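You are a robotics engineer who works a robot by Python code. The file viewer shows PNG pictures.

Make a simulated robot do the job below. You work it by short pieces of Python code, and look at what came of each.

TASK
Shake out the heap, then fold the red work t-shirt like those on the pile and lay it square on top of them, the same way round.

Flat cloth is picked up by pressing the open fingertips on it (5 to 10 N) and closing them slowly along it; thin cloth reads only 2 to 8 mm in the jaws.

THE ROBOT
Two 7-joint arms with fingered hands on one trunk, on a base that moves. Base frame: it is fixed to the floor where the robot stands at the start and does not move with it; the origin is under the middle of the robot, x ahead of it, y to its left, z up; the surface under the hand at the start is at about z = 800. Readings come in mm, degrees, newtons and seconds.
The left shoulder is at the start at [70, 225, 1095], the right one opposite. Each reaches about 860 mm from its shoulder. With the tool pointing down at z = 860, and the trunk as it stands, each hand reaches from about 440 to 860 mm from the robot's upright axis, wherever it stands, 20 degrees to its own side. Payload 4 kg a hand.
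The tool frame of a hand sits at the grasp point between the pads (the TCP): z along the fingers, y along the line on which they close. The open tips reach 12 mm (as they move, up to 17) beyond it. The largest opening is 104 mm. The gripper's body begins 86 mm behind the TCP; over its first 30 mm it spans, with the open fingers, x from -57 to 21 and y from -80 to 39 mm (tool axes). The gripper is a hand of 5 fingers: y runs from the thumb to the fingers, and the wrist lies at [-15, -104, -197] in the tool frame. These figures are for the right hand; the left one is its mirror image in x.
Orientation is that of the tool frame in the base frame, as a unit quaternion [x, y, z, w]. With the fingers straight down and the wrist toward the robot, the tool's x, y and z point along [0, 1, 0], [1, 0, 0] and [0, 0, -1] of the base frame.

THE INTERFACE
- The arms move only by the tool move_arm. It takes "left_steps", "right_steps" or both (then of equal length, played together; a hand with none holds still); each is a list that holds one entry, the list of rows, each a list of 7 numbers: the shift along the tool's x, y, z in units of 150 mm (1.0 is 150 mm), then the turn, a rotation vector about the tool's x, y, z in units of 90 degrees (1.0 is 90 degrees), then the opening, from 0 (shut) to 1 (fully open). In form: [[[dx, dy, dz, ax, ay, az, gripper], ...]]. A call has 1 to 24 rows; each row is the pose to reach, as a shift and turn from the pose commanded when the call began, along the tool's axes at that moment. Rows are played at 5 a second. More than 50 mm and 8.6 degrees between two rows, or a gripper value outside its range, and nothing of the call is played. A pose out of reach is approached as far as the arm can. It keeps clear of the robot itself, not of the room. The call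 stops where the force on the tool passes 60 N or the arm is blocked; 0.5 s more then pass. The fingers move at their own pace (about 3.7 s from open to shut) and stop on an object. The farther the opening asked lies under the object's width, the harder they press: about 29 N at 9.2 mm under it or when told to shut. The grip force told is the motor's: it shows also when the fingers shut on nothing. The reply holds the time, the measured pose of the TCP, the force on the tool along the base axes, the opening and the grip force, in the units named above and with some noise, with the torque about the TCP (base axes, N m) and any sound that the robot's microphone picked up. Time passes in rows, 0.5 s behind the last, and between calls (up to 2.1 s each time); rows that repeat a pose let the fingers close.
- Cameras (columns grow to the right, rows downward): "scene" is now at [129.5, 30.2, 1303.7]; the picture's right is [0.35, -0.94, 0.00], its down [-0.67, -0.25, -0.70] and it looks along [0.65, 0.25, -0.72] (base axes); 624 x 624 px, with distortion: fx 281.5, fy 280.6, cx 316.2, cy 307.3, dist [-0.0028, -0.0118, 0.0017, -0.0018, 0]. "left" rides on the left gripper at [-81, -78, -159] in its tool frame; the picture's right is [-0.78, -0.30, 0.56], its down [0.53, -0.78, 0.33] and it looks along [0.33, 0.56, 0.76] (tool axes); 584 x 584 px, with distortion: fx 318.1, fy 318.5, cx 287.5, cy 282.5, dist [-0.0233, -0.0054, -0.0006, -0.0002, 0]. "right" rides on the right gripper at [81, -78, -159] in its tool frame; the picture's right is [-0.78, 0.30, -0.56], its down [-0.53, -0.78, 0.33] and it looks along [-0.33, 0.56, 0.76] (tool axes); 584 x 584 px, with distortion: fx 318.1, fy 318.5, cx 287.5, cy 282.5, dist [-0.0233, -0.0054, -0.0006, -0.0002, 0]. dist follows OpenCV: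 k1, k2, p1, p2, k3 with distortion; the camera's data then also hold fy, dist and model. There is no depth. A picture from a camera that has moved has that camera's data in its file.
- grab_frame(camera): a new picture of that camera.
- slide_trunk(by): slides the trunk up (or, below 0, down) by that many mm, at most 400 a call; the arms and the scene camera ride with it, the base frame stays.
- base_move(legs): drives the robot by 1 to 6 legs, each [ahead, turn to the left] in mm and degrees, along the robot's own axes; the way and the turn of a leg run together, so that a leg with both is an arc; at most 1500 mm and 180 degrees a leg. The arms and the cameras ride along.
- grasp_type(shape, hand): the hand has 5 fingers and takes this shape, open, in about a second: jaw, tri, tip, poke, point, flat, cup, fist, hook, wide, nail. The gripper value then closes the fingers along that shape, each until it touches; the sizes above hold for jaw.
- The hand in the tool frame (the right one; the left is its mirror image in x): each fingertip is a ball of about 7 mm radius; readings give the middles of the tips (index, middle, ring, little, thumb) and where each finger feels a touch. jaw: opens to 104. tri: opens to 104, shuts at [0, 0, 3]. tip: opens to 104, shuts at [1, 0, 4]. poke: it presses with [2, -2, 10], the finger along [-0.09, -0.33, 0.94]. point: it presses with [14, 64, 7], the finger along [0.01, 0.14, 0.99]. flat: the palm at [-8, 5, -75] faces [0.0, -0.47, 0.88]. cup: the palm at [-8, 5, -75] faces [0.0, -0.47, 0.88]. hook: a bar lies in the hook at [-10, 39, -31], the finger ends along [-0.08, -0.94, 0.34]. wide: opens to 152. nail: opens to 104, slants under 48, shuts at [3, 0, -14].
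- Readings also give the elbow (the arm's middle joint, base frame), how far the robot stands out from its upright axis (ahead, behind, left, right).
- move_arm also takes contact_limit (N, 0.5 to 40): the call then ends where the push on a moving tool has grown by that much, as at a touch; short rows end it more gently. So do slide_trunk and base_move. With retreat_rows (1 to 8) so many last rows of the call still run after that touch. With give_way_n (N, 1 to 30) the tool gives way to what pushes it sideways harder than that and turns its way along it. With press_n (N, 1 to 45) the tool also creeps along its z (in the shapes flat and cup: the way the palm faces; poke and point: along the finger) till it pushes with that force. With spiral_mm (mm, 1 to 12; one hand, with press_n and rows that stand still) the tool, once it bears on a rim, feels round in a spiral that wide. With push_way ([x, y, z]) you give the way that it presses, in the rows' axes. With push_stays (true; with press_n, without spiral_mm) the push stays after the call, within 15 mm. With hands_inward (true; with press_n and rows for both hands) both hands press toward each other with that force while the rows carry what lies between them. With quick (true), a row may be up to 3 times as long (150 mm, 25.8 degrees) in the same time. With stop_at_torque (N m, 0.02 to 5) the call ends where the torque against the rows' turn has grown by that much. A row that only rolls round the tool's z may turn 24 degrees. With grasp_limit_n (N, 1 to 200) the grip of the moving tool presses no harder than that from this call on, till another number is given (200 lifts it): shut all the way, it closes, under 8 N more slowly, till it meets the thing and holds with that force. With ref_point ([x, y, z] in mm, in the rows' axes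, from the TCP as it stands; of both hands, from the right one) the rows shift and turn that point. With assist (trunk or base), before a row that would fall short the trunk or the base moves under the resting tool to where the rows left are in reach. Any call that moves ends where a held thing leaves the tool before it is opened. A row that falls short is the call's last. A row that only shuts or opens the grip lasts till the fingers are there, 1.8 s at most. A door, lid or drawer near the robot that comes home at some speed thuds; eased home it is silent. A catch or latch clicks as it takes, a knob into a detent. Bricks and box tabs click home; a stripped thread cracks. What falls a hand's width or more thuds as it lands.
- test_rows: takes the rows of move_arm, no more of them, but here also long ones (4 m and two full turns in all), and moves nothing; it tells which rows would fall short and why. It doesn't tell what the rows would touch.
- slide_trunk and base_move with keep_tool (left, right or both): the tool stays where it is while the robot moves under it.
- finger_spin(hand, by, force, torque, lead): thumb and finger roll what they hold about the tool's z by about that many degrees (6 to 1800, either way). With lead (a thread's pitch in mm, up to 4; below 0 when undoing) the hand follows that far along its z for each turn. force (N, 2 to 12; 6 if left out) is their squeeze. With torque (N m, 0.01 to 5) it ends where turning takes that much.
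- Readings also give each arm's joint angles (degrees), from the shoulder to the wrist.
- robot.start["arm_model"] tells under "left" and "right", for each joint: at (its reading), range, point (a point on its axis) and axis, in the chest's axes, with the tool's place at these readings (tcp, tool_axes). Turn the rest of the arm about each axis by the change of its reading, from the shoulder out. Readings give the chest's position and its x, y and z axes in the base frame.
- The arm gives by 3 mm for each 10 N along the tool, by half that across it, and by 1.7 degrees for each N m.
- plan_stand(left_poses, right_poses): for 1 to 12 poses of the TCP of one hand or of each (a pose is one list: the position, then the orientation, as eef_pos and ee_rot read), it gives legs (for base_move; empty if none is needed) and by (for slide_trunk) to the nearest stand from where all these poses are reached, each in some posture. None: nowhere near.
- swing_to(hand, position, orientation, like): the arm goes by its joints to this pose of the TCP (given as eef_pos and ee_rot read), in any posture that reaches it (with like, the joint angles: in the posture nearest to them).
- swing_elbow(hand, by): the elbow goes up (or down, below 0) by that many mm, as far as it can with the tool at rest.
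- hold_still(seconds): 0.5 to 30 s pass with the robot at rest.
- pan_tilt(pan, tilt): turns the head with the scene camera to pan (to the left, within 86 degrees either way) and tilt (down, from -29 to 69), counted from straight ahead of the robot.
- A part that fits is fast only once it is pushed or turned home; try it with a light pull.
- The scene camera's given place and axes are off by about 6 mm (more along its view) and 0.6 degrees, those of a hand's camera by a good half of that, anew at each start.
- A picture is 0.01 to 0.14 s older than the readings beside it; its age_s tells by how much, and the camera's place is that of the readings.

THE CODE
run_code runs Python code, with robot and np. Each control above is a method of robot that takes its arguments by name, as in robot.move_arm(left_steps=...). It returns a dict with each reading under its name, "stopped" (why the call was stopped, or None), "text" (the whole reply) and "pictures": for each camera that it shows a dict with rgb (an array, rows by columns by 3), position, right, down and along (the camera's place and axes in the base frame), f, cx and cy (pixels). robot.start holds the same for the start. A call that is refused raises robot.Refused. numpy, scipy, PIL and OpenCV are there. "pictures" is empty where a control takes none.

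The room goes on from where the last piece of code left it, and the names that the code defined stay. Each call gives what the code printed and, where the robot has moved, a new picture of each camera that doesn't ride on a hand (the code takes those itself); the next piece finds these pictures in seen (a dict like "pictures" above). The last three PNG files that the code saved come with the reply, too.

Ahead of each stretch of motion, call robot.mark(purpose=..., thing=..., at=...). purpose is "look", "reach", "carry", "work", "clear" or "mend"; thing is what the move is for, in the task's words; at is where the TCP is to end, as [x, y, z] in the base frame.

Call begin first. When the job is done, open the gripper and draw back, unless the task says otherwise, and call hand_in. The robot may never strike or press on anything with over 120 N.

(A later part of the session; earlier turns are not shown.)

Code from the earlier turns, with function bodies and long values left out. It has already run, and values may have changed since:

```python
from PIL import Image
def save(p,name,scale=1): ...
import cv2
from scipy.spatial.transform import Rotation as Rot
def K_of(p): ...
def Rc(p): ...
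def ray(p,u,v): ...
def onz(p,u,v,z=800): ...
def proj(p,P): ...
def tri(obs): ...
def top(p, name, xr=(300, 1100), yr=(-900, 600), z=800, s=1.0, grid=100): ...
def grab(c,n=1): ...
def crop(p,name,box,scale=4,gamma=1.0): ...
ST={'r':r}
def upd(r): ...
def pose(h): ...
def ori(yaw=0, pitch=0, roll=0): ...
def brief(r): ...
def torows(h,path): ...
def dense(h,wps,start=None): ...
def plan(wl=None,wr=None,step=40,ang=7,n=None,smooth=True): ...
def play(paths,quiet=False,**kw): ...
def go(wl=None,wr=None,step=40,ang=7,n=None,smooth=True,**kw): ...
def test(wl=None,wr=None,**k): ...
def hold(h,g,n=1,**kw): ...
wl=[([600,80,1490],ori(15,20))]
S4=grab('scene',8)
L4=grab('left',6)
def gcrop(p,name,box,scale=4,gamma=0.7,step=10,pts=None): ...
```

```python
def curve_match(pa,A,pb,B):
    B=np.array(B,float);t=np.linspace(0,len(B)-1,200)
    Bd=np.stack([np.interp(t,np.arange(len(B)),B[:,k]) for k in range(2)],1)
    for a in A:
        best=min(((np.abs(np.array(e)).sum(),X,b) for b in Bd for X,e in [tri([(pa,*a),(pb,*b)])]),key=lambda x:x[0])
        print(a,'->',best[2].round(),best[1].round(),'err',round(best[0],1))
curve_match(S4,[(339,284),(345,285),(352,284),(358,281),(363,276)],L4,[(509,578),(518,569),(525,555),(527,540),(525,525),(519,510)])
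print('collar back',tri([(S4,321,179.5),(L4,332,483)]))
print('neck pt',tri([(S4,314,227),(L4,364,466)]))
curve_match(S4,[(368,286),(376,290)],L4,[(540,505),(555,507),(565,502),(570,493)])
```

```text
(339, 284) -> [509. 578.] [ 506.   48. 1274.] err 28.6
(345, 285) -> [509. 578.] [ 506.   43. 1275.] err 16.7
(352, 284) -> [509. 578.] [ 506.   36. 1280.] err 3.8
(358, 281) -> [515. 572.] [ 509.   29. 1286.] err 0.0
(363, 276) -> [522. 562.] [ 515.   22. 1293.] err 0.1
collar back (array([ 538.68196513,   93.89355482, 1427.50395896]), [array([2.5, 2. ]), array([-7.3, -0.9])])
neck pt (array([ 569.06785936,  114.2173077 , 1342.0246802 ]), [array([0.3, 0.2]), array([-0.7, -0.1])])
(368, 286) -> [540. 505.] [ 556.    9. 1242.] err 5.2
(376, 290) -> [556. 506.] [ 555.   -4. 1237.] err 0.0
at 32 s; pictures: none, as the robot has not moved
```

```python
from scipy.optimize import least_squares
AM=robot.start['arm_model']
def fk(h,q):
    m=AM[h];Rm=np.eye(3);t=np.zeros(3);pts=[]
    for i in range(7):
        a=np.array(m['axis'][i]);a=a/np.linalg.norm(a);p=np.array(m['point'][i])
        pts.append(Rm@p+t)
        Ri=Rot.from_rotvec(a*np.radians(q[i]-m['at'][i])).as_matrix()
        t=t+Rm@(p-Ri@p);Rm=Rm@Ri
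    return Rm@np.array(m['tcp'])+t,Rm@np.array(m['tool_axes']).T,np.array(pts)
def ik(h,P,R,base=None,chestz=None,q0=None,w=0.05):
    r=ST['r']
    if base is None: base=r['robot x, y, heading']
    if chestz is None: chestz=r['chest position'][2]
    Rb=Rot.from_euler('z',base[2],degrees=True);o=np.array([base[0],base[1],chestz])
    Pl=Rb.inv().apply(np.array(P,float)-o);Rl=(Rb.inv()*R).as_matrix()
    rg=np.array(AM[h]['range']);q0=np.clip(np.array(q0 if q0 is not None else r[h+'_joint angles'],float),rg[:,0]+3,rg[:,1]-3)
    def f(q):
        p,Rm,_=fk(h,q)
        return np.r_[p-Pl,Rot.from_matrix(Rl.T@Rm).as_rotvec()*300,w*(q-q0)]
    s=least_squares(f,q0,bounds=(rg[:,0]+2,rg[:,1]-2))
    e=f(s.x);pts=fk(h,s.x)[2]
    return dict(q=s.x.round(),ep=round(np.linalg.norm(e[:3]),1),er=round(np.degrees(np.linalg.norm(e[3:6])/300),1),elbow=(Rb.apply(pts[3])+o).round(),wrist=(Rb.apply(pts[5])+o).round())
print(fk('right',ST['r']['right_joint angles'])[0]+ST['r']['chest position'],ST['r']['right_eef_pos'])
HS=Rot.from_matrix(np.array([[0,0,1],[0,-1,0],[1,0,0.]]).T)
def hs(head,down,roll=0): return Rot.from_euler('z',head,degrees=True)*Rot.from_euler('y',down,degrees=True)*Rot.from_euler('x',roll,degrees=True)*HS
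for hd in (20,35,50):
    for dn in (0,25):
        R=hs(hd,dn);T=np.array([526,40,1272]);z=R.as_matrix()[:,2]
        print(hd,dn,ik('right',T,R),ik('right',T-70*z,R)['q'])
        test(None,[(T-80*z+[0,-30,0],R,0.7),(T,R,0.7)])
```

```text
[ 509.47990248 -250.62799753 1249.80665434] [509.9, -250.8, 1249.7]
20 0 {'q': array([ 119.,  -13., -127.,  114., -135.,  113.,   55.]), 'ep': np.float64(0.2), 'er': np.float64(0.0), 'elbow': array([ 357., -131., 1488.]), 'wrist': array([ 305.,   70., 1257.])} [ 129.  -21. -128.  126. -119.  113.   72.]
17 rows; right hand would fall short: row 4, 5, 6, 7, 8, 9, 10, 11, 12, 13, 14, 15, 16, 17 (row 4: joint 4 at its end (1 is at the shoulder); short by 15.0 mm and 7.0 degrees; another posture of the arm reaches the last pose; with assist the robot looks for a place from which the rows are in reach)
right fingertips at the last pose, as now bent (base frame): [[549.0, -13.0, 1278.0], [550.0, -14.0, 1261.0], [546.0, -15.0, 1244.0], [527.0, -19.0, 1229.0], [507.0, 97.0, 1273.0]]
20 25 {'q': array([ 111.,    0., -107.,  114., -131.,  113.,   21.]), 'ep': np.float64(0.1), 'er': np.float64(0.0), 'elbow': array([ 383., -206., 1458.]), 'wrist': array([ 316.,   75., 1342.])} [ 124.   -0. -106.  125. -116.  113.   32.]
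15 rows; right hand would fall short: row 5, 6, 7, 8, 9, 10, 11 (row 5: joint 4 at its end (1 is at the shoulder); short by 16.0 mm and 6.0 degrees; another posture of the arm reaches the last pose; with assist the robot looks for a place from which the rows are in reach)
right fingertips at the last pose, as now bent (base frame): [[551.0, -12.0, 1277.0], [545.0, -15.0, 1261.0], [535.0, -19.0, 1247.0], [512.0, -25.0, 1242.0], [507.0, 97.0, 1272.0]]
35 0 {'q': array([ 110.,    2., -124.,  123., -162.,  110.,   41.]), 'ep': np.float64(0.1), 'er': np.float64(0.0), 'elbow': array([ 386., -218., 1449.]), 'wrist': array([ 305.,   12., 1257.])} [ 124.   -8. -133.  136. -146.  113.   65.]
17 rows; right hand would fall short: row 5, 6, 7, 8, 9, 10, 11, 12, 13, 14, 15, 16, 17 (row 5: joint 4 at its end (1 is at the shoulder); short by 13.0 mm and 6.0 degrees; another posture of the arm reaches the last pose; with assist the robot looks for a place from which the rows are in reach)
right fingertips at the last pose, as now bent (base frame): [[562.0, -5.0, 1278.0], [563.0, -6.0, 1261.0], [560.0, -8.0, 1244.0], [543.0, -17.0, 1229.0], [494.0, 90.0, 1273.0]]
35 25 {'q': array([  88.,   14.,  -89.,  123., -160.,  113.,   -9.]), 'ep': np.float64(0.2), 'er': np.float64(0.0), 'elbow': array([ 398., -280., 1334.]), 'wrist': array([ 315.,   19., 1342.])} [ 108.   16.  -98.  135. -140.  113.   10.]
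14 rows; right hand would fall short: row 6, 7, 8, 9, 10, 11, 12 (row 6: joint 4 at its end (1 is at the shoulder); short by 19.0 mm and 6.0 degrees; another posture of the arm reaches the last pose; with assist the robot looks for a place from which the rows are in reach)
right fingertips at the last pose, as now bent (base frame): [[563.0, -4.0, 1277.0], [559.0, -8.0, 1261.0], [550.0, -15.0, 1247.0], [530.0, -26.0, 1241.0], [493.0, 90.0, 1272.0]]
50 0 {'q': array([ 132.,  -10., -145.,  128., -162.,   90.,   70.]), 'ep': np.float64(3.1), 'er': np.float64(0.8), 'elbow': array([ 324., -153., 1548.]), 'wrist': array([ 317.,  -39., 1259.])} [ 133.   -6. -145.  141. -162.  100.   71.]
16 rows; right hand would fall short: row 7, 8, 9, 10, 11, 12, 13, 14, 15, 16 (row 7: joint 4 at its end (1 is at the shoulder); short by 15.0 mm and 6.0 degrees; another posture of the arm reaches the last pose; with assist the robot looks for a place from which the rows are in reach)
right fingertips at the last pose, as now bent (base frame): [[572.0, 6.0, 1278.0], [574.0, 6.0, 1261.0], [571.0, 3.0, 1244.0], [557.0, -11.0, 1229.0], [482.0, 80.0, 1273.0]]
50 25 {'q': array([  87.,   24.,  -88.,  128., -162.,   94.,  -17.]), 'ep': np.float64(0.1), 'er': np.float64(0.0), 'elbow': array([ 381., -340., 1329.]), 'wrist': array([ 327.,  -35., 1342.])} [  75.   30.  -70.  140. -162.  103.  -30.]
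13 rows; right hand would fall short: row 8, 9, 10 (row 8: joint 4 at its end (1 is at the shoulder); short by 12.0 mm and 4.0 degrees; another posture of the arm reaches the last pose; with assist the robot looks for a place from which the rows are in reach)
right fingertips at the last pose, as now bent (base frame): [[574.0, 7.0, 1277.0], [570.0, 2.0, 1261.0], [563.0, -6.0, 1247.0], [547.0, -23.0, 1241.0], [482.0, 80.0, 1272.0]]
at 32 s; pictures: scene
```

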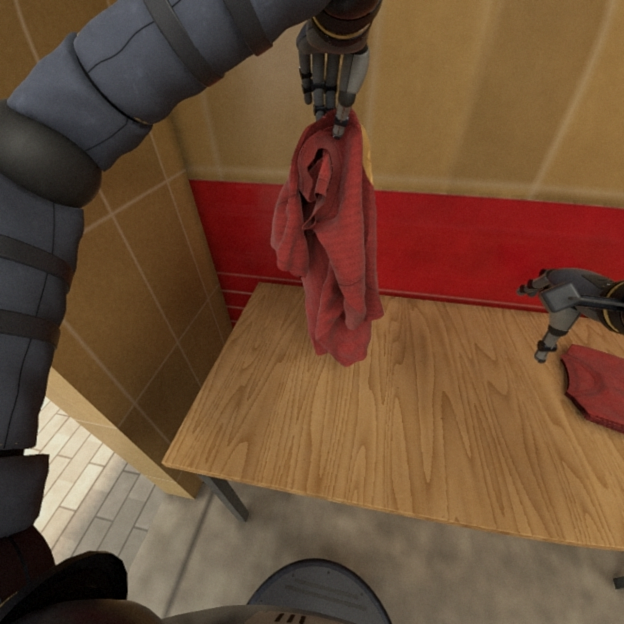

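```python
def ov(head,fwd,yaw=90): return Rot.from_euler('z',head,degrees=True)*Rot.from_euler('y',-fwd,degrees=True)*ori(yaw)
for hd in (0,15,30):
    for fw in (45,60,75):
        R=ov(hd,fw);T=np.array([530,36,1235]);z=R.as_matrix()[:,2]
        pre=T-80*np.array([np.cos(np.radians(hd)),np.sin(np.radians(hd)),0])
        print(hd,fw,ik('right',T,R),ik('right',pre,R)['q'])
        t=robot.test_rows(right_steps=[torows('right',plan(None,[(pre,R,0.7),(T,R,0.7)])['right'])]);print('   ',t['text'].split('\n')[0])
```

```text
0 45 {'q': array([ 114.,   29., -109.,  118., -127.,   38., -170.]), 'ep': np.float64(0.1), 'er': np.float64(0.0), 'elbow': array([ 348., -365., 1460.]), 'wrist': array([ 401.,  -68., 1385.])} [  99.   31.  -90.  132. -132.   60. -169.]
    every row is in reach
0 60 {'q': array([  99.,   31.,  -98.,  125., -152.,   52., -170.]), 'ep': np.float64(0.0), 'er': np.float64(0.0), 'elbow': array([ 362., -377., 1385.]), 'wrist': array([ 367.,  -68., 1347.])} [  99.   29.  -98.  139. -155.   67. -162.]
    every row is in reach
0 75 {'q': array([  99.,   30., -100.,  127., -162.,   57., -170.]), 'ep': np.float64(17.2), 'er': np.float64(5.9), 'elbow': array([ 366., -368., 1389.]), 'wrist': array([ 351.,  -62., 1339.])} [ 116.   18. -112.  140. -162.   74. -147.]
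    right hand would fall short: row 13, 14, 15, 16, 17, 18 (row 13: joint 5 at its end (1 is at the shoulder); short by 3.0 mm and 2.0 degrees; another posture of the arm reaches the last pose; with assist the robot looks for a place from which the rows are in reach)
15 45 {'q': array([ 134.,   21., -135.,  114., -148.,    3., -146.]), 'ep': np.float64(0.1), 'er': np.float64(0.0), 'elbow': array([ 308., -329., 1551.]), 'wrist': array([ 432.,  -98., 1385.])} [ 129.   35. -123.  131. -129.   20. -170.]
    every row is in reach
15 60 {'q': array([ 111.,   35., -113.,  122., -152.,   25., -170.]), 'ep': np.float64(0.1), 'er': np.float64(0.0), 'elbow': array([ 337., -398., 1437.]), 'wrist': array([ 399., -107., 1346.])} [ 108.   42. -108.  138. -154.   37. -170.]
    right hand would fall short: row 5, 6, 7, 8, 9, 10, 11, 12, 13 (row 5: joint 4 at its end (1 is at the shoulder); short by 7.0 mm and 2.0 degrees; another posture of the arm reaches the last pose; with assist the robot looks for a place from which the rows are in reach)
15 75 {'q': array([ 107.,   36., -109.,  125., -162.,   32., -170.]), 'ep': np.float64(20.1), 'er': np.float64(6.8), 'elbow': array([ 341., -401., 1420.]), 'wrist': array([ 383., -103., 1344.])} [ 106.   41. -105.  141. -162.   44. -170.]
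    right hand would fall short: row 4, 5, 6, 7, 8, 9, 10, 11, 12, 13, 14, 15, 16, 17, 18, 19, 20 (row 4: joint 4 at its end (1 is at the shoulder); short by 5.0 mm and 2.0 degrees; another posture of the arm reaches the last pose; with assist the robot looks for a place from which the rows are in reach)
30 45 {'q': array([ 131.,   23., -136.,  107., -162.,  -16., -143.]), 'ep': np.float64(0.1), 'er': np.float64(0.0), 'elbow': array([ 315., -340., 1537.]), 'wrist': array([ 470., -119., 1385.])} [ 138.   33. -139.  124. -162.  -10. -146.]
    every row is in reach
30 60 {'q': array([ 118.,   35., -123.,  115., -162.,   -1., -164.]), 'ep': np.float64(0.1), 'er': np.float64(0.0), 'elbow': array([ 325., -399., 1466.]), 'wrist': array([ 441., -136., 1346.])} [ 123.   46. -127.  131. -162.    4. -167.]
    right hand would fall short: row 7, 8, 9 (row 7: joint 4 at its end (1 is at the shoulder); short by 8.0 mm and 3.0 degrees; another posture of the arm reaches the last pose; with assist the robot looks for a place from which the rows are in reach)
30 75 {'q': array([ 114.,   38., -116.,  118., -162.,    6., -170.]), 'ep': np.float64(25.4), 'er': np.float64(8.6), 'elbow': array([ 325., -411., 1446.]), 'wrist': array([ 426., -133., 1353.])} [ 120.   48. -120.  134. -162.   11. -170.]
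    right hand would fall short: row 5, 6, 7, 8, 9, 10, 11, 12, 13, 14, 15, 16, 17, 18, 19, 20 (row 5: joint 4 at its end (1 is at the shoulder); short by 12.0 mm and 7.0 degrees; another posture of the arm reaches the last pose; with assist the robot looks for a place from which the rows are in reach)
at 32 s; pictures: scene
```

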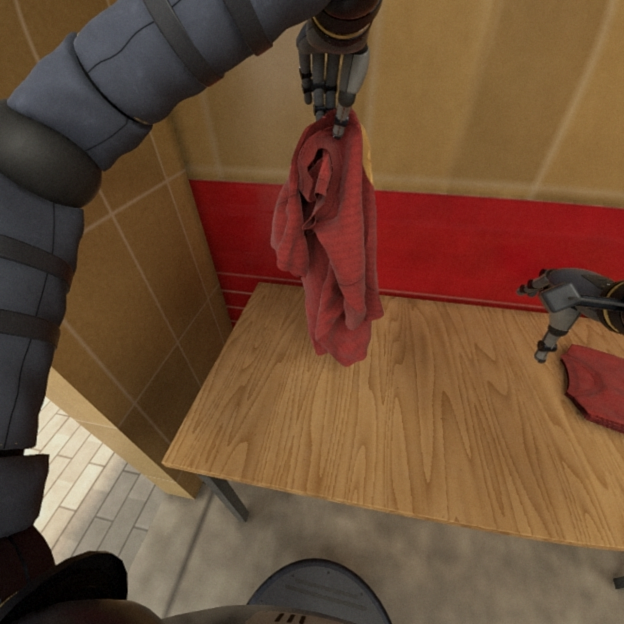

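```python
qU=[85,45,-65,115,40,-60,20]
for P,R in [([455,-90,1240],ov(10,55)),([450,22,1235],ov(10,55)),([530,36,1235],ov(10,55))]:
    print(ik('right',P,R,q0=qU))
print()
for nm,q0 in [('U',qU),('F',ST['r']['right_joint angles'])]:
    for P,R,cz in [([600,-220,1480],ori(0,40),1345),([600,-220,1480],ori(30,40),1345),([880,-220,820],ori(0,30),1100),([450,-260,805],ori(0,0),1200),([330,260,805],ori(70,0),1200),([800,-260,805],ori(90,0),1100),([800,-260,805],ori(0,0),1100)]:
        print(nm,P,ik('right',P,R,q0=q0,chestz=cz))
```

```text
{'q': array([ 83.,  65., -77., 141.,  60., -41., -30.]), 'ep': np.float64(0.1), 'er': np.float64(0.0), 'elbow': array([ 229., -513., 1329.]), 'wrist': array([ 322., -219., 1365.])}
{'q': array([ 86.,  39., -82., 137.,  41., -55.,  -7.]), 'ep': np.float64(0.0), 'er': np.float64(0.0), 'elbow': array([ 341., -415., 1329.]), 'wrist': array([ 318., -107., 1360.])}
{'q': array([ 87.,  36., -84., 121.,  48., -45., -18.]), 'ep': np.float64(0.0), 'er': np.float64(0.0), 'elbow': array([ 352., -399., 1334.]), 'wrist': array([ 397.,  -93., 1360.])}

U [600, -220, 1480] {'q': array([ 94.,  49., -52., 113.,  43., -84.,  50.]), 'ep': np.float64(0.0), 'er': np.float64(0.0), 'elbow': array([ 299., -462., 1374.]), 'wrist': array([ 393., -235., 1564.])}
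U [600, -220, 1480] {'q': array([ 88.,  57., -45., 102.,  79., -58.,  16.]), 'ep': np.float64(0.0), 'er': np.float64(0.0), 'elbow': array([ 263., -493., 1352.]), 'wrist': array([ 429., -336., 1564.])}
U [880, -220, 820] {'q': array([ 72.,   9., -63.,  18.,  34., -14.,  29.]), 'ep': np.float64(0.6), 'er': np.float64(0.0), 'elbow': array([ 387., -255., 1004.]), 'wrist': array([ 690., -235.,  939.])}
U [450, -260, 805] {'q': array([ 43.,  67., -77., 123.,  21., -59.,  74.]), 'ep': np.float64(0.0), 'er': np.float64(0.0), 'elbow': array([ 177., -518., 1095.]), 'wrist': array([ 346., -275., 1002.])}
U [330, 260, 805] {'q': array([ 52.,  -9., -91.,  88.,  34., -60.,  30.]), 'ep': np.float64(0.0), 'er': np.float64(0.0), 'elbow': array([ 326., -153.,  999.]), 'wrist': array([ 308.,  157., 1002.])}
U [800, -260, 805] {'q': array([  79.,   13.,  -38.,    7.,   76.,  -80., -101.]), 'ep': np.float64(78.1), 'er': np.float64(11.0), 'elbow': array([ 395., -284., 1056.]), 'wrist': array([ 697., -341., 1016.])}
U [800, -260, 805] {'q': array([ 74.,  16., -59.,  26.,  54., -51.,   9.]), 'ep': np.float64(0.3), 'er': np.float64(0.0), 'elbow': array([ 386., -295., 1024.]), 'wrist': array([ 695., -275., 1002.])}
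F [600, -220, 1480] {'q': array([ 106.,   54.,  -67.,  113., -132.,   77., -123.]), 'ep': np.float64(0.0), 'er': np.float64(0.0), 'elbow': array([ 273., -477., 1411.]), 'wrist': array([ 393., -235., 1564.])}
F [600, -220, 1480] {'q': array([  96.,   61.,  -56.,  102.,  -98.,   53., -163.]), 'ep': np.float64(0.1), 'er': np.float64(0.0), 'elbow': array([ 247., -502., 1373.]), 'wrist': array([ 428., -336., 1564.])}
F [880, -220, 820] {'q': array([  75.,   10.,  -86.,   18., -136.,   12., -137.]), 'ep': np.float64(0.9), 'er': np.float64(0.0), 'elbow': array([ 390., -260., 1015.]), 'wrist': array([ 690., -235.,  939.])}
F [450, -260, 805] {'q': array([  56.,   67.,  -92.,  123., -160.,   57., -101.]), 'ep': np.float64(0.0), 'er': np.float64(0.0), 'elbow': array([ 193., -519., 1118.]), 'wrist': array([ 346., -275., 1002.])}
F [330, 260, 805] {'q': array([  62.,  -10., -101.,   88., -141.,   54., -139.]), 'ep': np.float64(0.1), 'er': np.float64(0.0), 'elbow': array([ 355., -147., 1046.]), 'wrist': array([ 308.,  157., 1002.])}
F [800, -260, 805] {'q': array([  80.,   15., -145.,    4., -162.,  -77., -112.]), 'ep': np.float64(75.1), 'er': np.float64(18.5), 'elbow': array([ 387., -299., 1030.]), 'wrist': array([ 682., -380.,  978.])}
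F [800, -260, 805] {'q': array([  77.,   17.,  -71.,   26., -115.,   49., -169.]), 'ep': np.float64(0.5), 'er': np.float64(0.1), 'elbow': array([ 387., -300., 1034.]), 'wrist': array([ 695., -275., 1002.])}
at 32 s; pictures: none, as the robot has not moved
```

```python
P=[470,-90,1240];R=ov(10,55)
s=ik('right',P,R,q0=qU);print(s)
q0=np.array(ST['r']['right_joint angles'])
for a in np.linspace(0,1,7): print((fk('right',q0+(s['q']-q0)*a)[0]+ST['r']['chest position']).round())
robot.mark(purpose='reach',thing="the t-shirt's right sleeve",at=[530,36,1235])
r=upd(robot.swing_to(hand='right',position=P,orientation=list(map(float,R.as_quat())),like=list(map(float,s['q']))))
brief(r)
R5=grab('right',5);S5=grab('scene',5)
save(R5,'a.png',1.6)
```

```text
{'q': array([ 83.,  64., -77., 138.,  62., -40., -32.]), 'ep': np.float64(0.1), 'er': np.float64(0.0), 'elbow': array([ 235., -510., 1328.]), 'wrist': array([ 337., -219., 1365.])}
[ 509. -251. 1250.]
[ 427. -119. 1245.]
[ 364.  -40. 1324.]
[ 376.  -23. 1416.]
[ 447.  -46. 1439.]
[ 502.  -75. 1364.]
[ 470.  -95. 1242.]
t 37.1 stopped: None
left [599.6, 79.9, 1489.9] z [ 0.33  0.09 -0.94] y [0.91 0.24 0.34] F [1.6, -0.2, -2.2] open 0.0 gf 29.6 elbow [347.0, 313.0, 1498.0] q [118.5, 18.8, -74.3, 84.0, 57.1, -103.7, 68.1]
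right [469.7, -90.3, 1239.6] z [ 0.81  0.15 -0.57] y [-0.18  0.98 -0.  ] F [1.5, -0.2, 4.7] open 103.8 gf 0.0 elbow [234.0, -512.0, 1331.0] q [85.3, 63.5, -79.1, 137.8, 62.5, -39.2, -32.1]
base [2.9, 2.8, -0.0] chest [0.4, 0.1, 1341.2] out [630.0, 270.0, 390.0, 580.0]
at 37 s; pictures: scene, a.png
```

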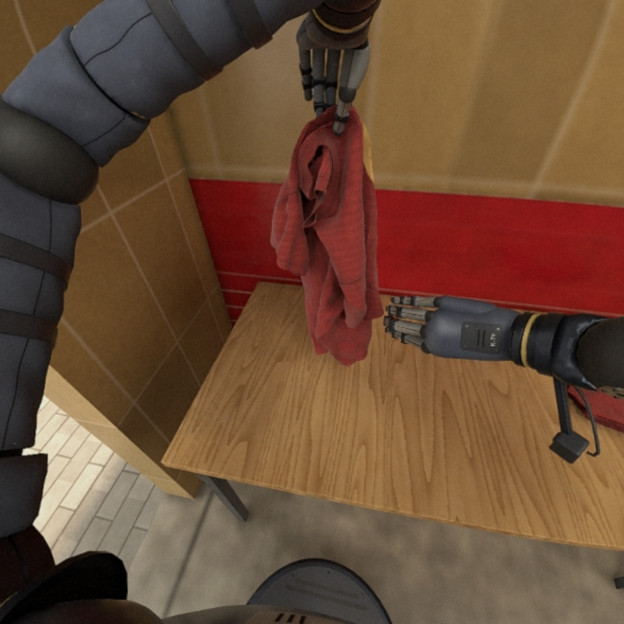

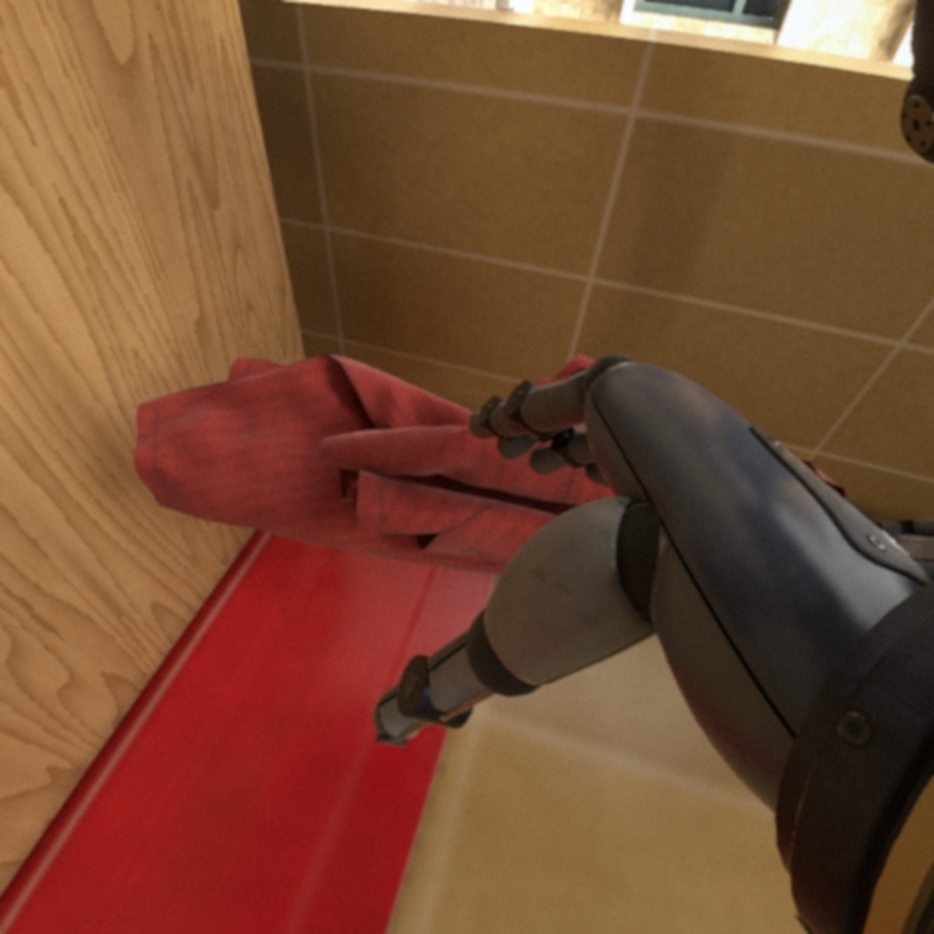

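```python
R5=grab('right',8);S5=grab('scene',6)
gcrop(R5,'a.png',(170,200,400,370),5)
print('tip',tri([(S5,352,328),(R5,325/1.6,447/1.6)]))
print('2nd',tri([(S5,383,313),(R5,358/1.6,490/1.6)]))
print('hem',tri([(S5,347,365),(R5,137/1.6,450/1.6)]))
for v in (290,300,310,320):
    curve_match(S5,[(354,v)],R5,[(325/1.6,440/1.6),(370/1.6,430/1.6),(470/1.6,425/1.6),(600/1.6,425/1.6)])
```

```text
tip (array([ 571.59195975,   30.76988816, 1109.03388693]), [array([ 0.3, -0.5]), array([-0.5, -0.9])])
2nd (array([ 553.36940116,  -21.90904882, 1167.68878417]), [array([-2.7,  4.5]), array([5.8, 9.1])])
hem (array([630.49046818,  30.84088648, 912.52183427]), [array([ 1.7, -3.9]), array([-4.9, -7.3])])
(354, 290) -> [351. 266.] [ 503.   33. 1268.] err 0.0
(354, 300) -> [320. 266.] [ 510.   32. 1240.] err 0.0
(354, 310) -> [287. 266.] [ 519.   30. 1208.] err 0.0
(354, 320) -> [251. 268.] [ 533.   28. 1170.] err 0.0
at 37 s; pictures: a.png
```

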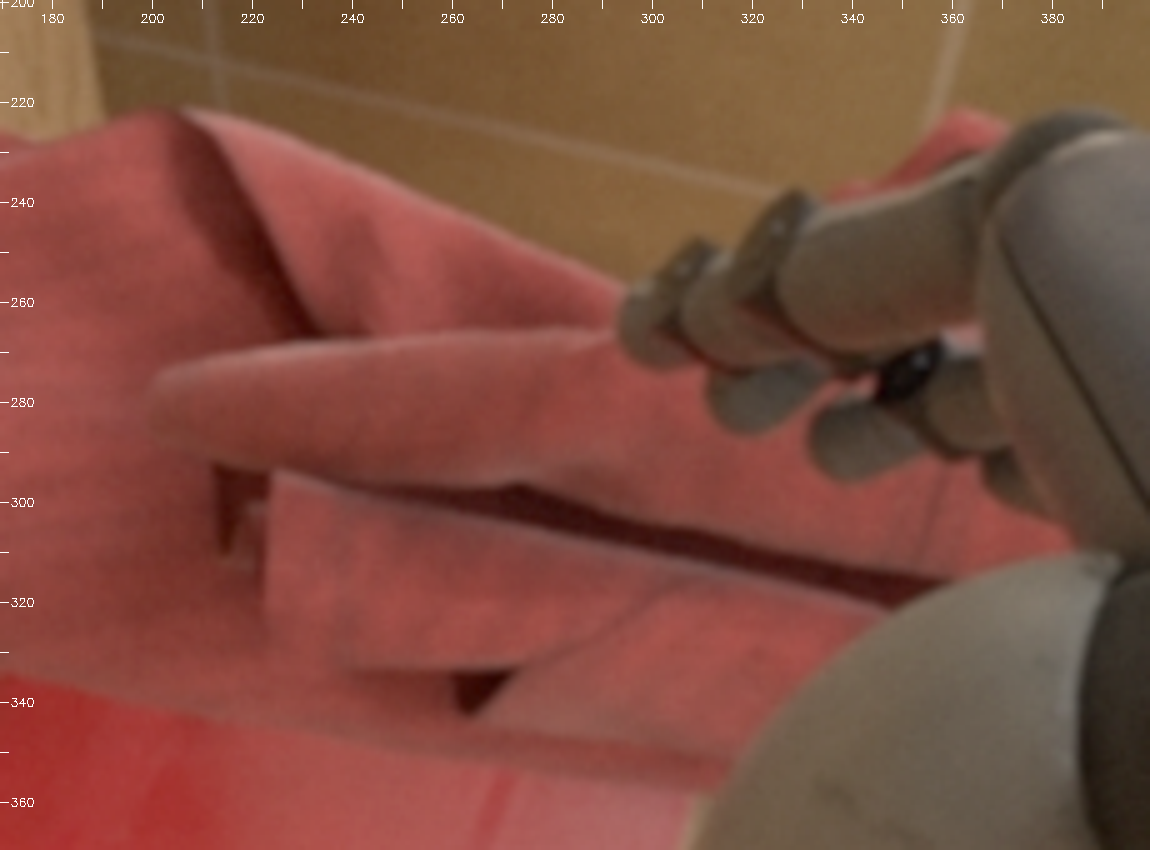

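```python
R=ov(10,55)
wr=[([465,10,1240],R,0.7),([500,28,1230],R,0.65),([540,34,1218],R,0.6)]
test(None,wr)
r=go(None,wr,step=25)
R6=grab('right',3);save(R6,'a.png',1.6)
L6=grab('left',2);save(L6,'b.png',1.3)
```

```text
5 rows; every row is in reach
right fingertips at the last pose, as now bent (base frame): [[530.0, 91.0, 1212.0], [541.0, 94.0, 1225.0], [547.0, 95.0, 1241.0], [540.0, 92.0, 1265.0], [553.0, -24.0, 1217.0]]
t 39.9 stopped: None
left [599.8, 79.8, 1489.8] z [ 0.33  0.09 -0.94] y [0.91 0.24 0.34] F [0.7, -0.8, -1.5] open 0.0 gf 29.6 elbow [347.0, 313.0, 1498.0] q [118.5, 18.8, -74.3, 84.0, 57.1, -103.7, 68.1]
right [541.4, 34.0, 1218.0] z [ 0.81  0.14 -0.57] y [-0.17  0.99 -0.  ] F [1.4, -0.6, 2.1] open 62.6 gf 0.1 elbow [350.0, -397.0, 1305.0] q [81.9, 34.9, -80.5, 118.5, 47.2, -45.6, -22.4]
base [2.9, 2.8, -0.0] chest [0.5, 0.0, 1341.2] out [630.0, 270.0, 390.0, 460.0]
  > right joints allow a turn about the tool's z of: [120.0, -210.0]
at 41 s; pictures: scene, a.png, b.png
```

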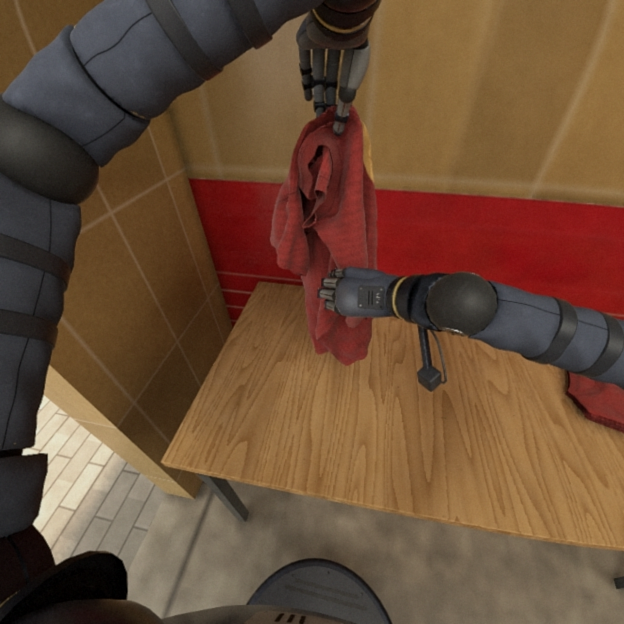

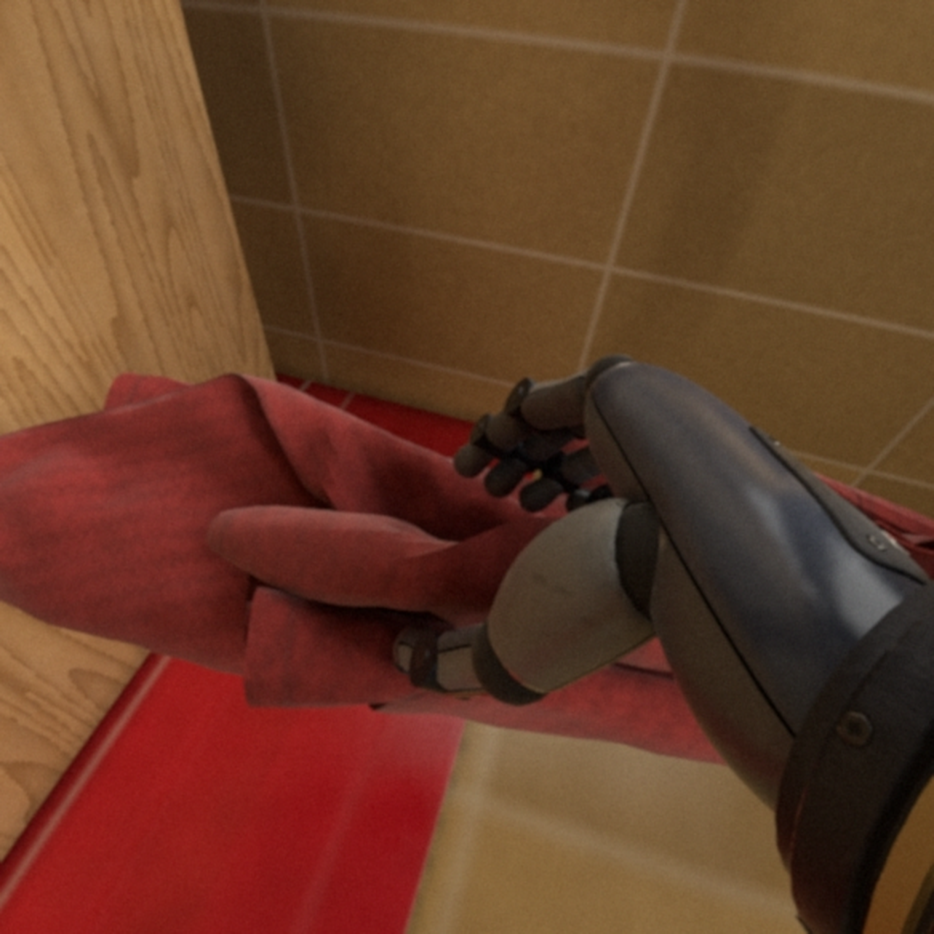

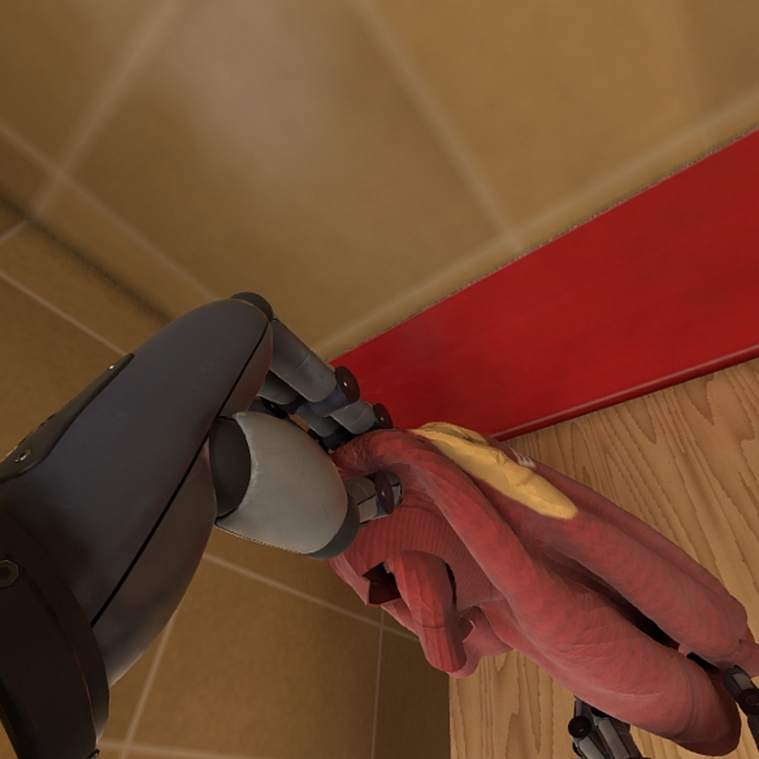

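```python
R=ov(10,55)
r=play({'right':[([548,34,1215],R,0.45)]+[([548,34,1215],R,0.0)]*2})
robot.mark(purpose='work',thing='shake out the t-shirt',at=[560,-150,1460])
wl=[([595,90,1490],ori(10,22)),([575,120,1485],ori(0,25)),([560,135,1480],ori(-10,30))]
wr=[([520,-30,1260],ov(10,45)),([530,-110,1360],ov(5,25)),([560,-148,1465],ori(90,25))]
test(wl,wr,step=35)
r=go(wl,wr,step=35)
```

```text
t 44.2 stopped: None
left [599.6, 79.8, 1489.8] z [ 0.33  0.09 -0.94] y [0.91 0.24 0.34] F [0.7, -0.7, -1.7] open 0.0 gf 28.8 elbow [347.0, 313.0, 1498.0] q [118.5, 18.8, -74.3, 84.0, 57.1, -103.7, 68.1]
right [547.7, 34.4, 1215.0] z [ 0.8   0.14 -0.58] y [-0.17  0.99  0.01] F [0.1, -0.6, 2.8] open 0.0 gf 29.3 elbow [350.0, -396.0, 1304.0] q [81.7, 34.7, -80.7, 117.0, 48.0, -44.4, -23.3]
base [2.9, 2.8, -0.0] chest [0.5, 0.0, 1341.2] out [630.0, 270.0, 390.0, 460.0]
  > left_mean force: [0.7, -0.56, -1.59]
  > right_mean force: [0.12, -0.64, 2.77]
  > right joints allow a turn about the tool's z of: [110.0, -210.0]
12 rows; every row is in reach
left fingertips at the last pose, as now bent (base frame): [[562.0, 129.0, 1477.0], [568.0, 147.0, 1476.0], [567.0, 162.0, 1480.0], [594.0, 173.0, 1509.0], [549.0, 142.0, 1469.0]]
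right fingertips at the last pose, as now bent (base frame): [[553.0, -141.0, 1464.0], [573.0, -146.0, 1462.0], [587.0, -147.0, 1465.0], [603.0, -151.0, 1478.0], [560.0, -152.0, 1458.0]]
t 47.4 stopped: None
left [559.8, 131.8, 1480.1] z [ 0.49 -0.09 -0.87] y [ 0.85 -0.15  0.5 ] F [2.9, -7.7, -1.5] open 0.0 gf 28.8 elbow [306.0, 437.0, 1438.0] q [109.4, 43.0, -64.4, 110.0, 60.9, -84.0, 54.7]
right [557.5, -145.5, 1465.9] z [-0.01  0.42 -0.91] y [-0.02  0.91  0.42] F [-0.3, 9.4, 0.0] open 0.0 gf 29.1 elbow [338.0, -404.0, 1420.0] q [103.6, 35.9, -62.1, 59.5, 135.5, -90.8, -48.2]
base [2.9, 2.8, -0.0] chest [0.1, -0.4, 1345.2] out [630.0, 270.0, 510.0, 480.0]
  > left joints allow a turn about the tool's z of: [190.0, -150.0]
  > right joints allow a turn about the tool's z of: [190.0, -30.0]
at 47 s; pictures: scene
```

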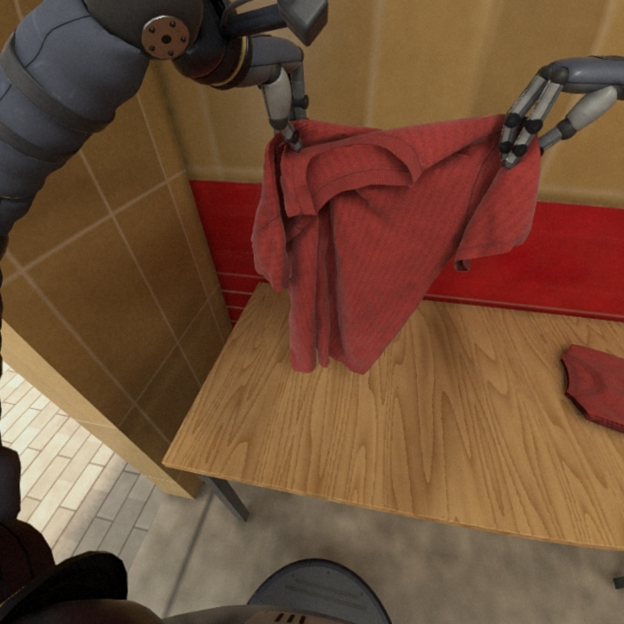

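```python
S6=grab('scene',6);L6=grab('left',4);R6=grab('right',3)
gcrop(S6,'a.png',(230,90,570,390),3.5,step=20)
save(L6,'b.png',1.5)
```

```text
at 51 s; pictures: a.png, b.png
```

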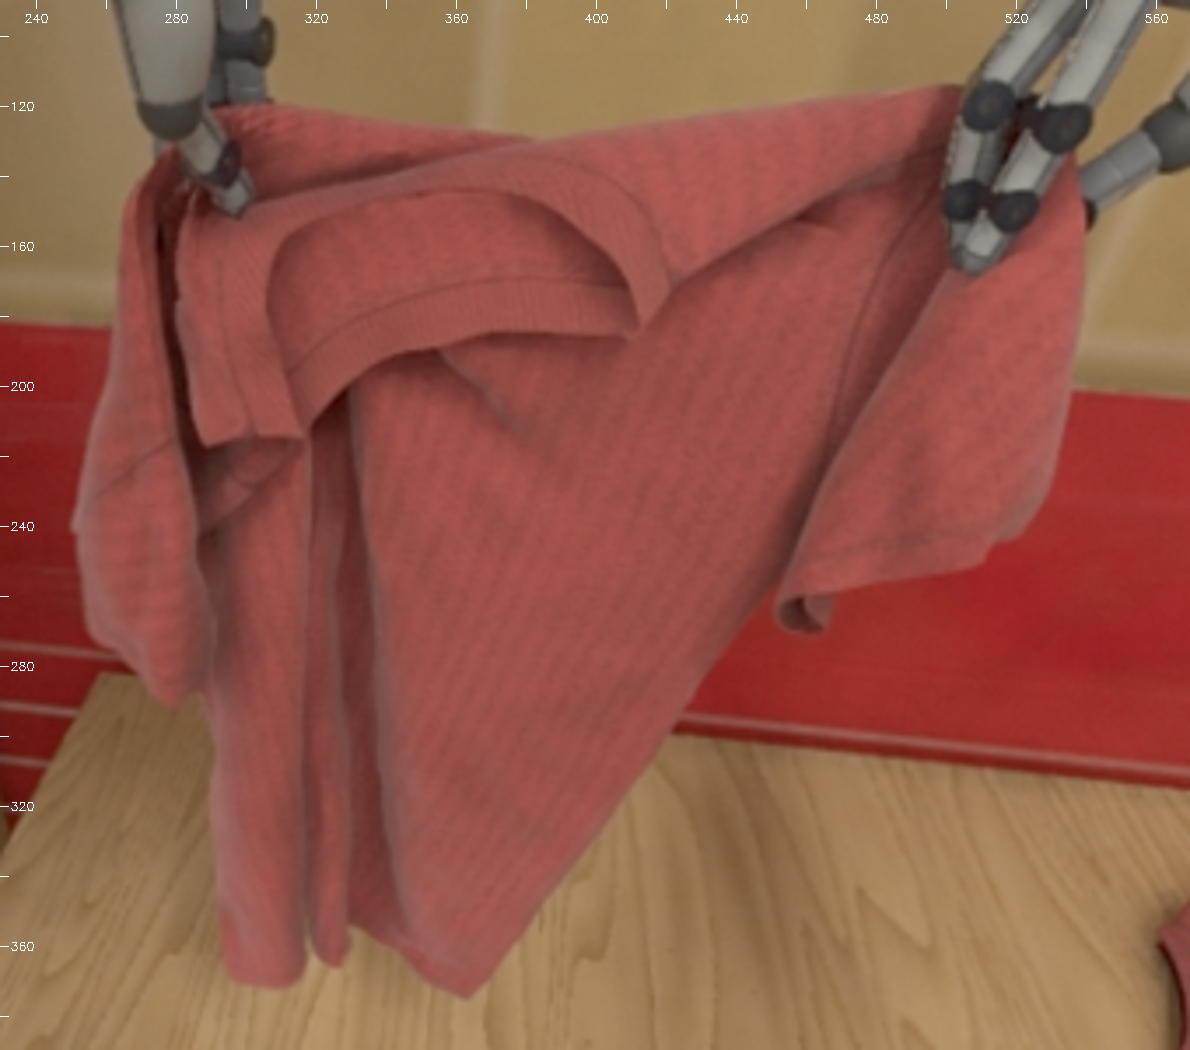

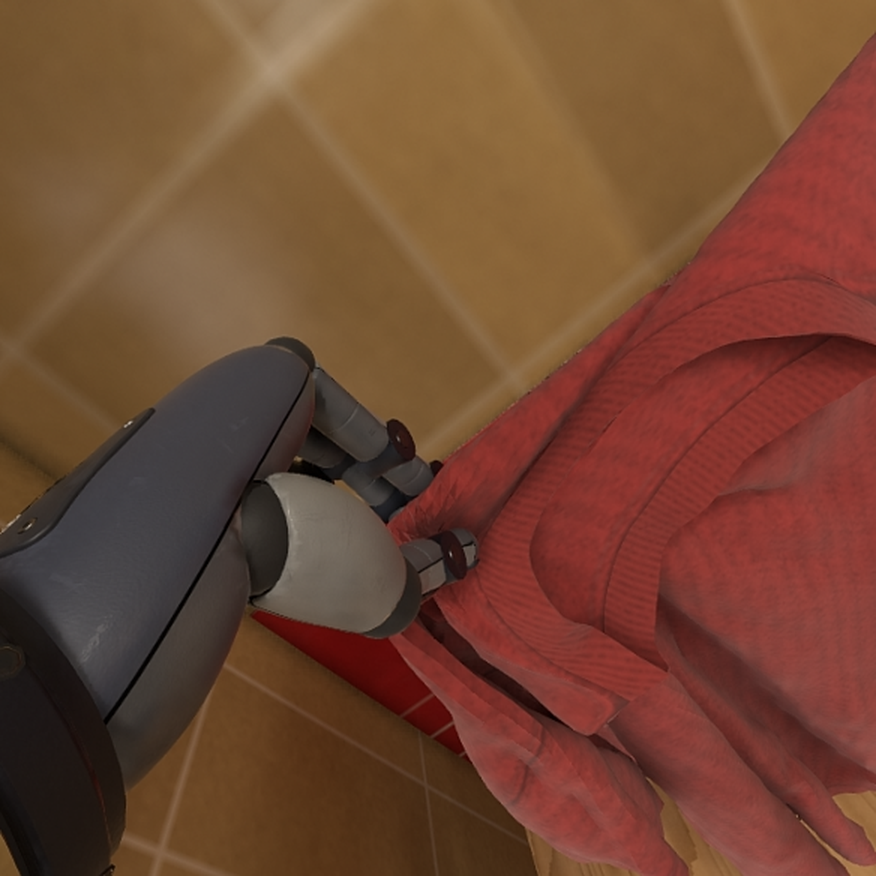

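```python
wl=[([435,125,1440],ori(-15,20))];wr=[([435,-145,1430],ori(90,15))]
test(wl,wr,step=30)
for h,P,R in [('left',[780,120,830],ori(-5,25)),('right',[780,-150,835],ov(0,35))]:
    print(ik(h,P,R,chestz=1145))
```

```text
5 rows; every row is in reach
left fingertips at the last pose, as now bent (base frame): [[440.0, 121.0, 1436.0], [441.0, 139.0, 1435.0], [438.0, 155.0, 1440.0], [477.0, 162.0, 1464.0], [424.0, 129.0, 1432.0]]
right fingertips at the last pose, as now bent (base frame): [[431.0, -138.0, 1427.0], [450.0, -144.0, 1426.0], [464.0, -144.0, 1429.0], [475.0, -145.0, 1443.0], [437.0, -149.0, 1425.0]]
{'q': array([ 66.,  22., -80.,  63.,  14., -38.,  68.]), 'ep': np.float64(0.1), 'er': np.float64(0.0), 'elbow': array([ 360.,  334., 1022.]), 'wrist': array([604., 151., 965.])}
{'q': array([  73.,   19.,  -75.,   34.,  113.,  -47., -106.]), 'ep': np.float64(0.1), 'er': np.float64(0.0), 'elbow': array([ 378., -312., 1055.]), 'wrist': array([ 679., -254., 1005.])}
at 51 s; pictures: scene
```

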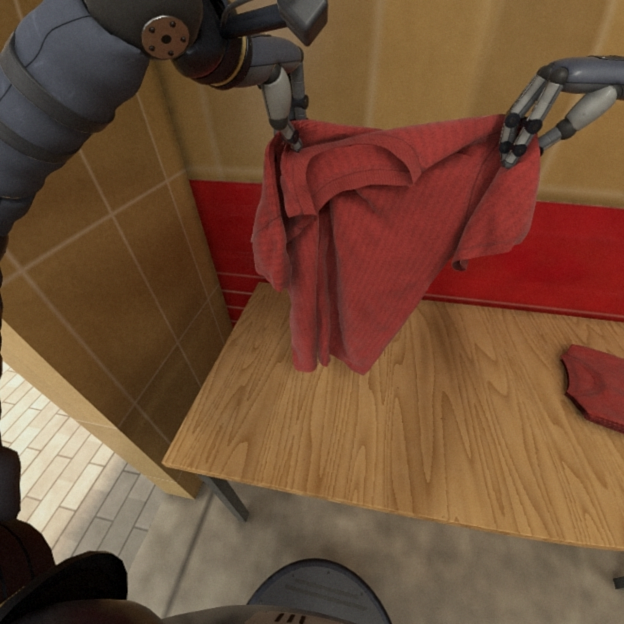

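```python
robot.mark(purpose='work',thing='spread the t-shirt on the table',at=[760,110,830])
r=go(wl,wr,step=25,quiet=True)
r=upd(robot.slide_trunk(by=-200))
wl=[([520,122,1140],ori(-10,20)),([650,115,980],ori(-5,22)),([760,105,832],ori(-5,25))]
wr=[([520,-148,1135],ov(0,10)),([650,-155,980],ov(0,25)),([760,-165,836],ov(0,35))]
test(wl,wr,step=35)
r=go(wl,wr,step=35)
L7=grab('left',2);save(L7,'a.png',1.3)
R7=grab('right',2);save(R7,'b.png',1.3)
```

```text
15 rows; every row is in reach
left fingertips at the last pose, as now bent (base frame): [[765.0, 105.0, 827.0], [764.0, 123.0, 826.0], [757.0, 137.0, 830.0], [793.0, 151.0, 857.0], [748.0, 109.0, 821.0]]
right fingertips at the last pose, as now bent (base frame): [[759.0, -168.0, 827.0], [775.0, -173.0, 839.0], [784.0, -173.0, 850.0], [786.0, -170.0, 867.0], [764.0, -179.0, 832.0]]
t 59.1 stopped: None
left [757.5, 106.3, 833.4] z [ 0.42 -0.03 -0.91] y [ 0.9  -0.08  0.42] F [2.9, -5.2, 1.8] open 0.0 gf 29.4 elbow [359.1, 342.0, 1035.0] q [68.9, 24.1, -86.3, 69.3, 13.4, -42.0, 74.7]
right [759.8, -169.6, 835.8] z [ 0.57 -0.01 -0.82] y [ 0.01  1.   -0.  ] F [-0.6, 5.8, 0.7] open 0.0 gf 28.8 elbow [361.0, -347.0, 1046.0] q [69.8, 25.0, -71.0, 44.4, 106.3, -47.0, -100.6]
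base [2.9, 2.8, -0.0] chest [-0.4, -0.1, 1145.6] out [800.0, 270.0, 410.0, 420.0]
  > left joints allow a turn about the tool's z of: [50.0, -90.0]
  > right joints allow a turn about the tool's z of: [30.0, -30.0]
at 59 s; pictures: scene, a.png, b.png
```

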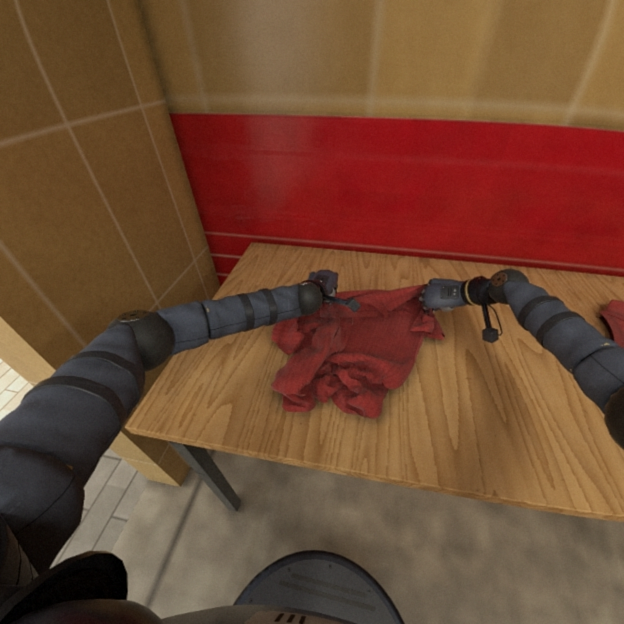

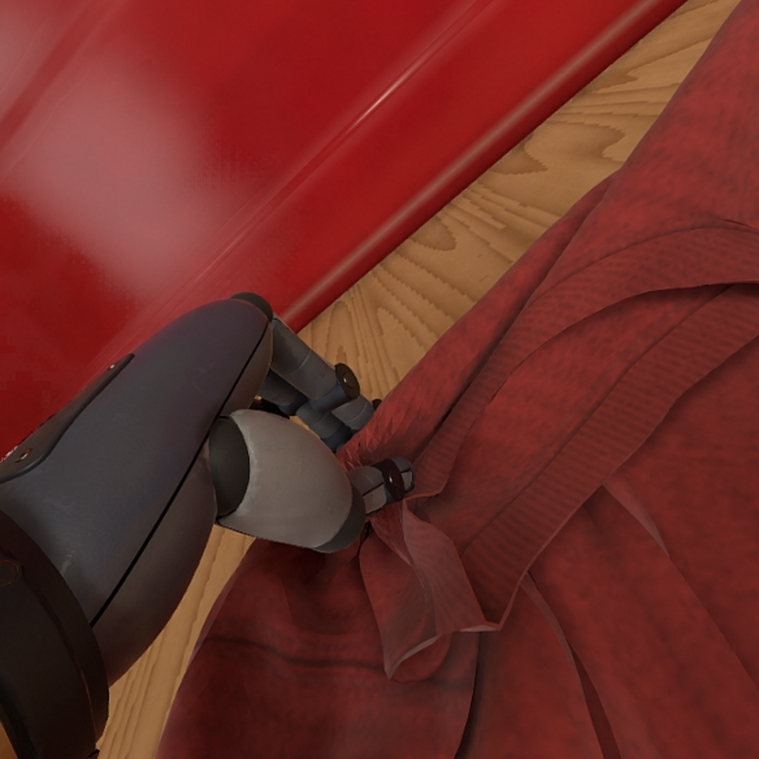

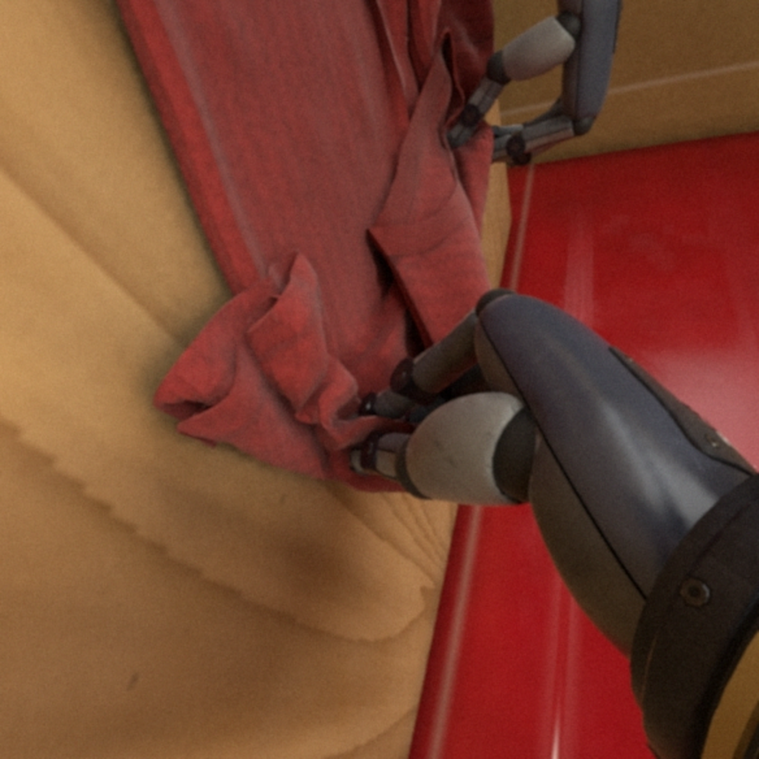

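```python
robot.mark(purpose='clear',thing='the t-shirt',at=[640,270,980])
pl,Rl=pose('left');pr,Rr=pose('right')
r=play({'left':[(pl,Rl,0.5)],'right':[(pr,Rr,0.5)]},quiet=True)
wl=[([745,112,890],ori(-5,25),0.6),([620,270,990],ori(0,10),0.7)]
wr=[([745,-175,895],ov(0,30),0.6),([640,-230,990],ori(15,10),0.7)]
r=go(wl,wr,step=35)
S8=grab('scene',6);L8=grab('left',4);R8=grab('right',4)
save(L8,'a.png',1.5);save(R8,'b.png',1.5)
top(S8,'top.png',xr=(300,900),yr=(-350,400),z=810,s=1.7,grid=50)
```

```text
t 65.3 stopped: None
left [621.3, 276.2, 984.6] z [ 0.18  0.   -0.98] y [ 0.98 -0.01  0.18] F [0.5, -0.3, -0.7] open 72.2 gf 0.0 elbow [253.0, 500.0, 1133.0] q [85.1, 59.6, -81.2, 105.9, 52.5, -63.2, 53.0]
right [639.1, -233.6, 988.4] z [ 0.18  0.05 -0.98] y [0.95 0.24 0.18] F [1.1, 0.7, 0.8] open 71.0 gf 0.0 elbow [274.0, -485.0, 1131.0] q [84.8, 55.2, -80.1, 100.3, 61.0, -55.9, 37.9]
base [2.9, 2.8, -0.0] chest [0.6, -0.3, 1145.9] out [710.0, 270.0, 570.0, 560.0]
  > left joints allow a turn about the tool's z of: [190.0, -140.0]
  > right joints allow a turn about the tool's z of: [160.0, -140.0]
at 65 s; pictures: scene, a.png, b.png, top.png
```

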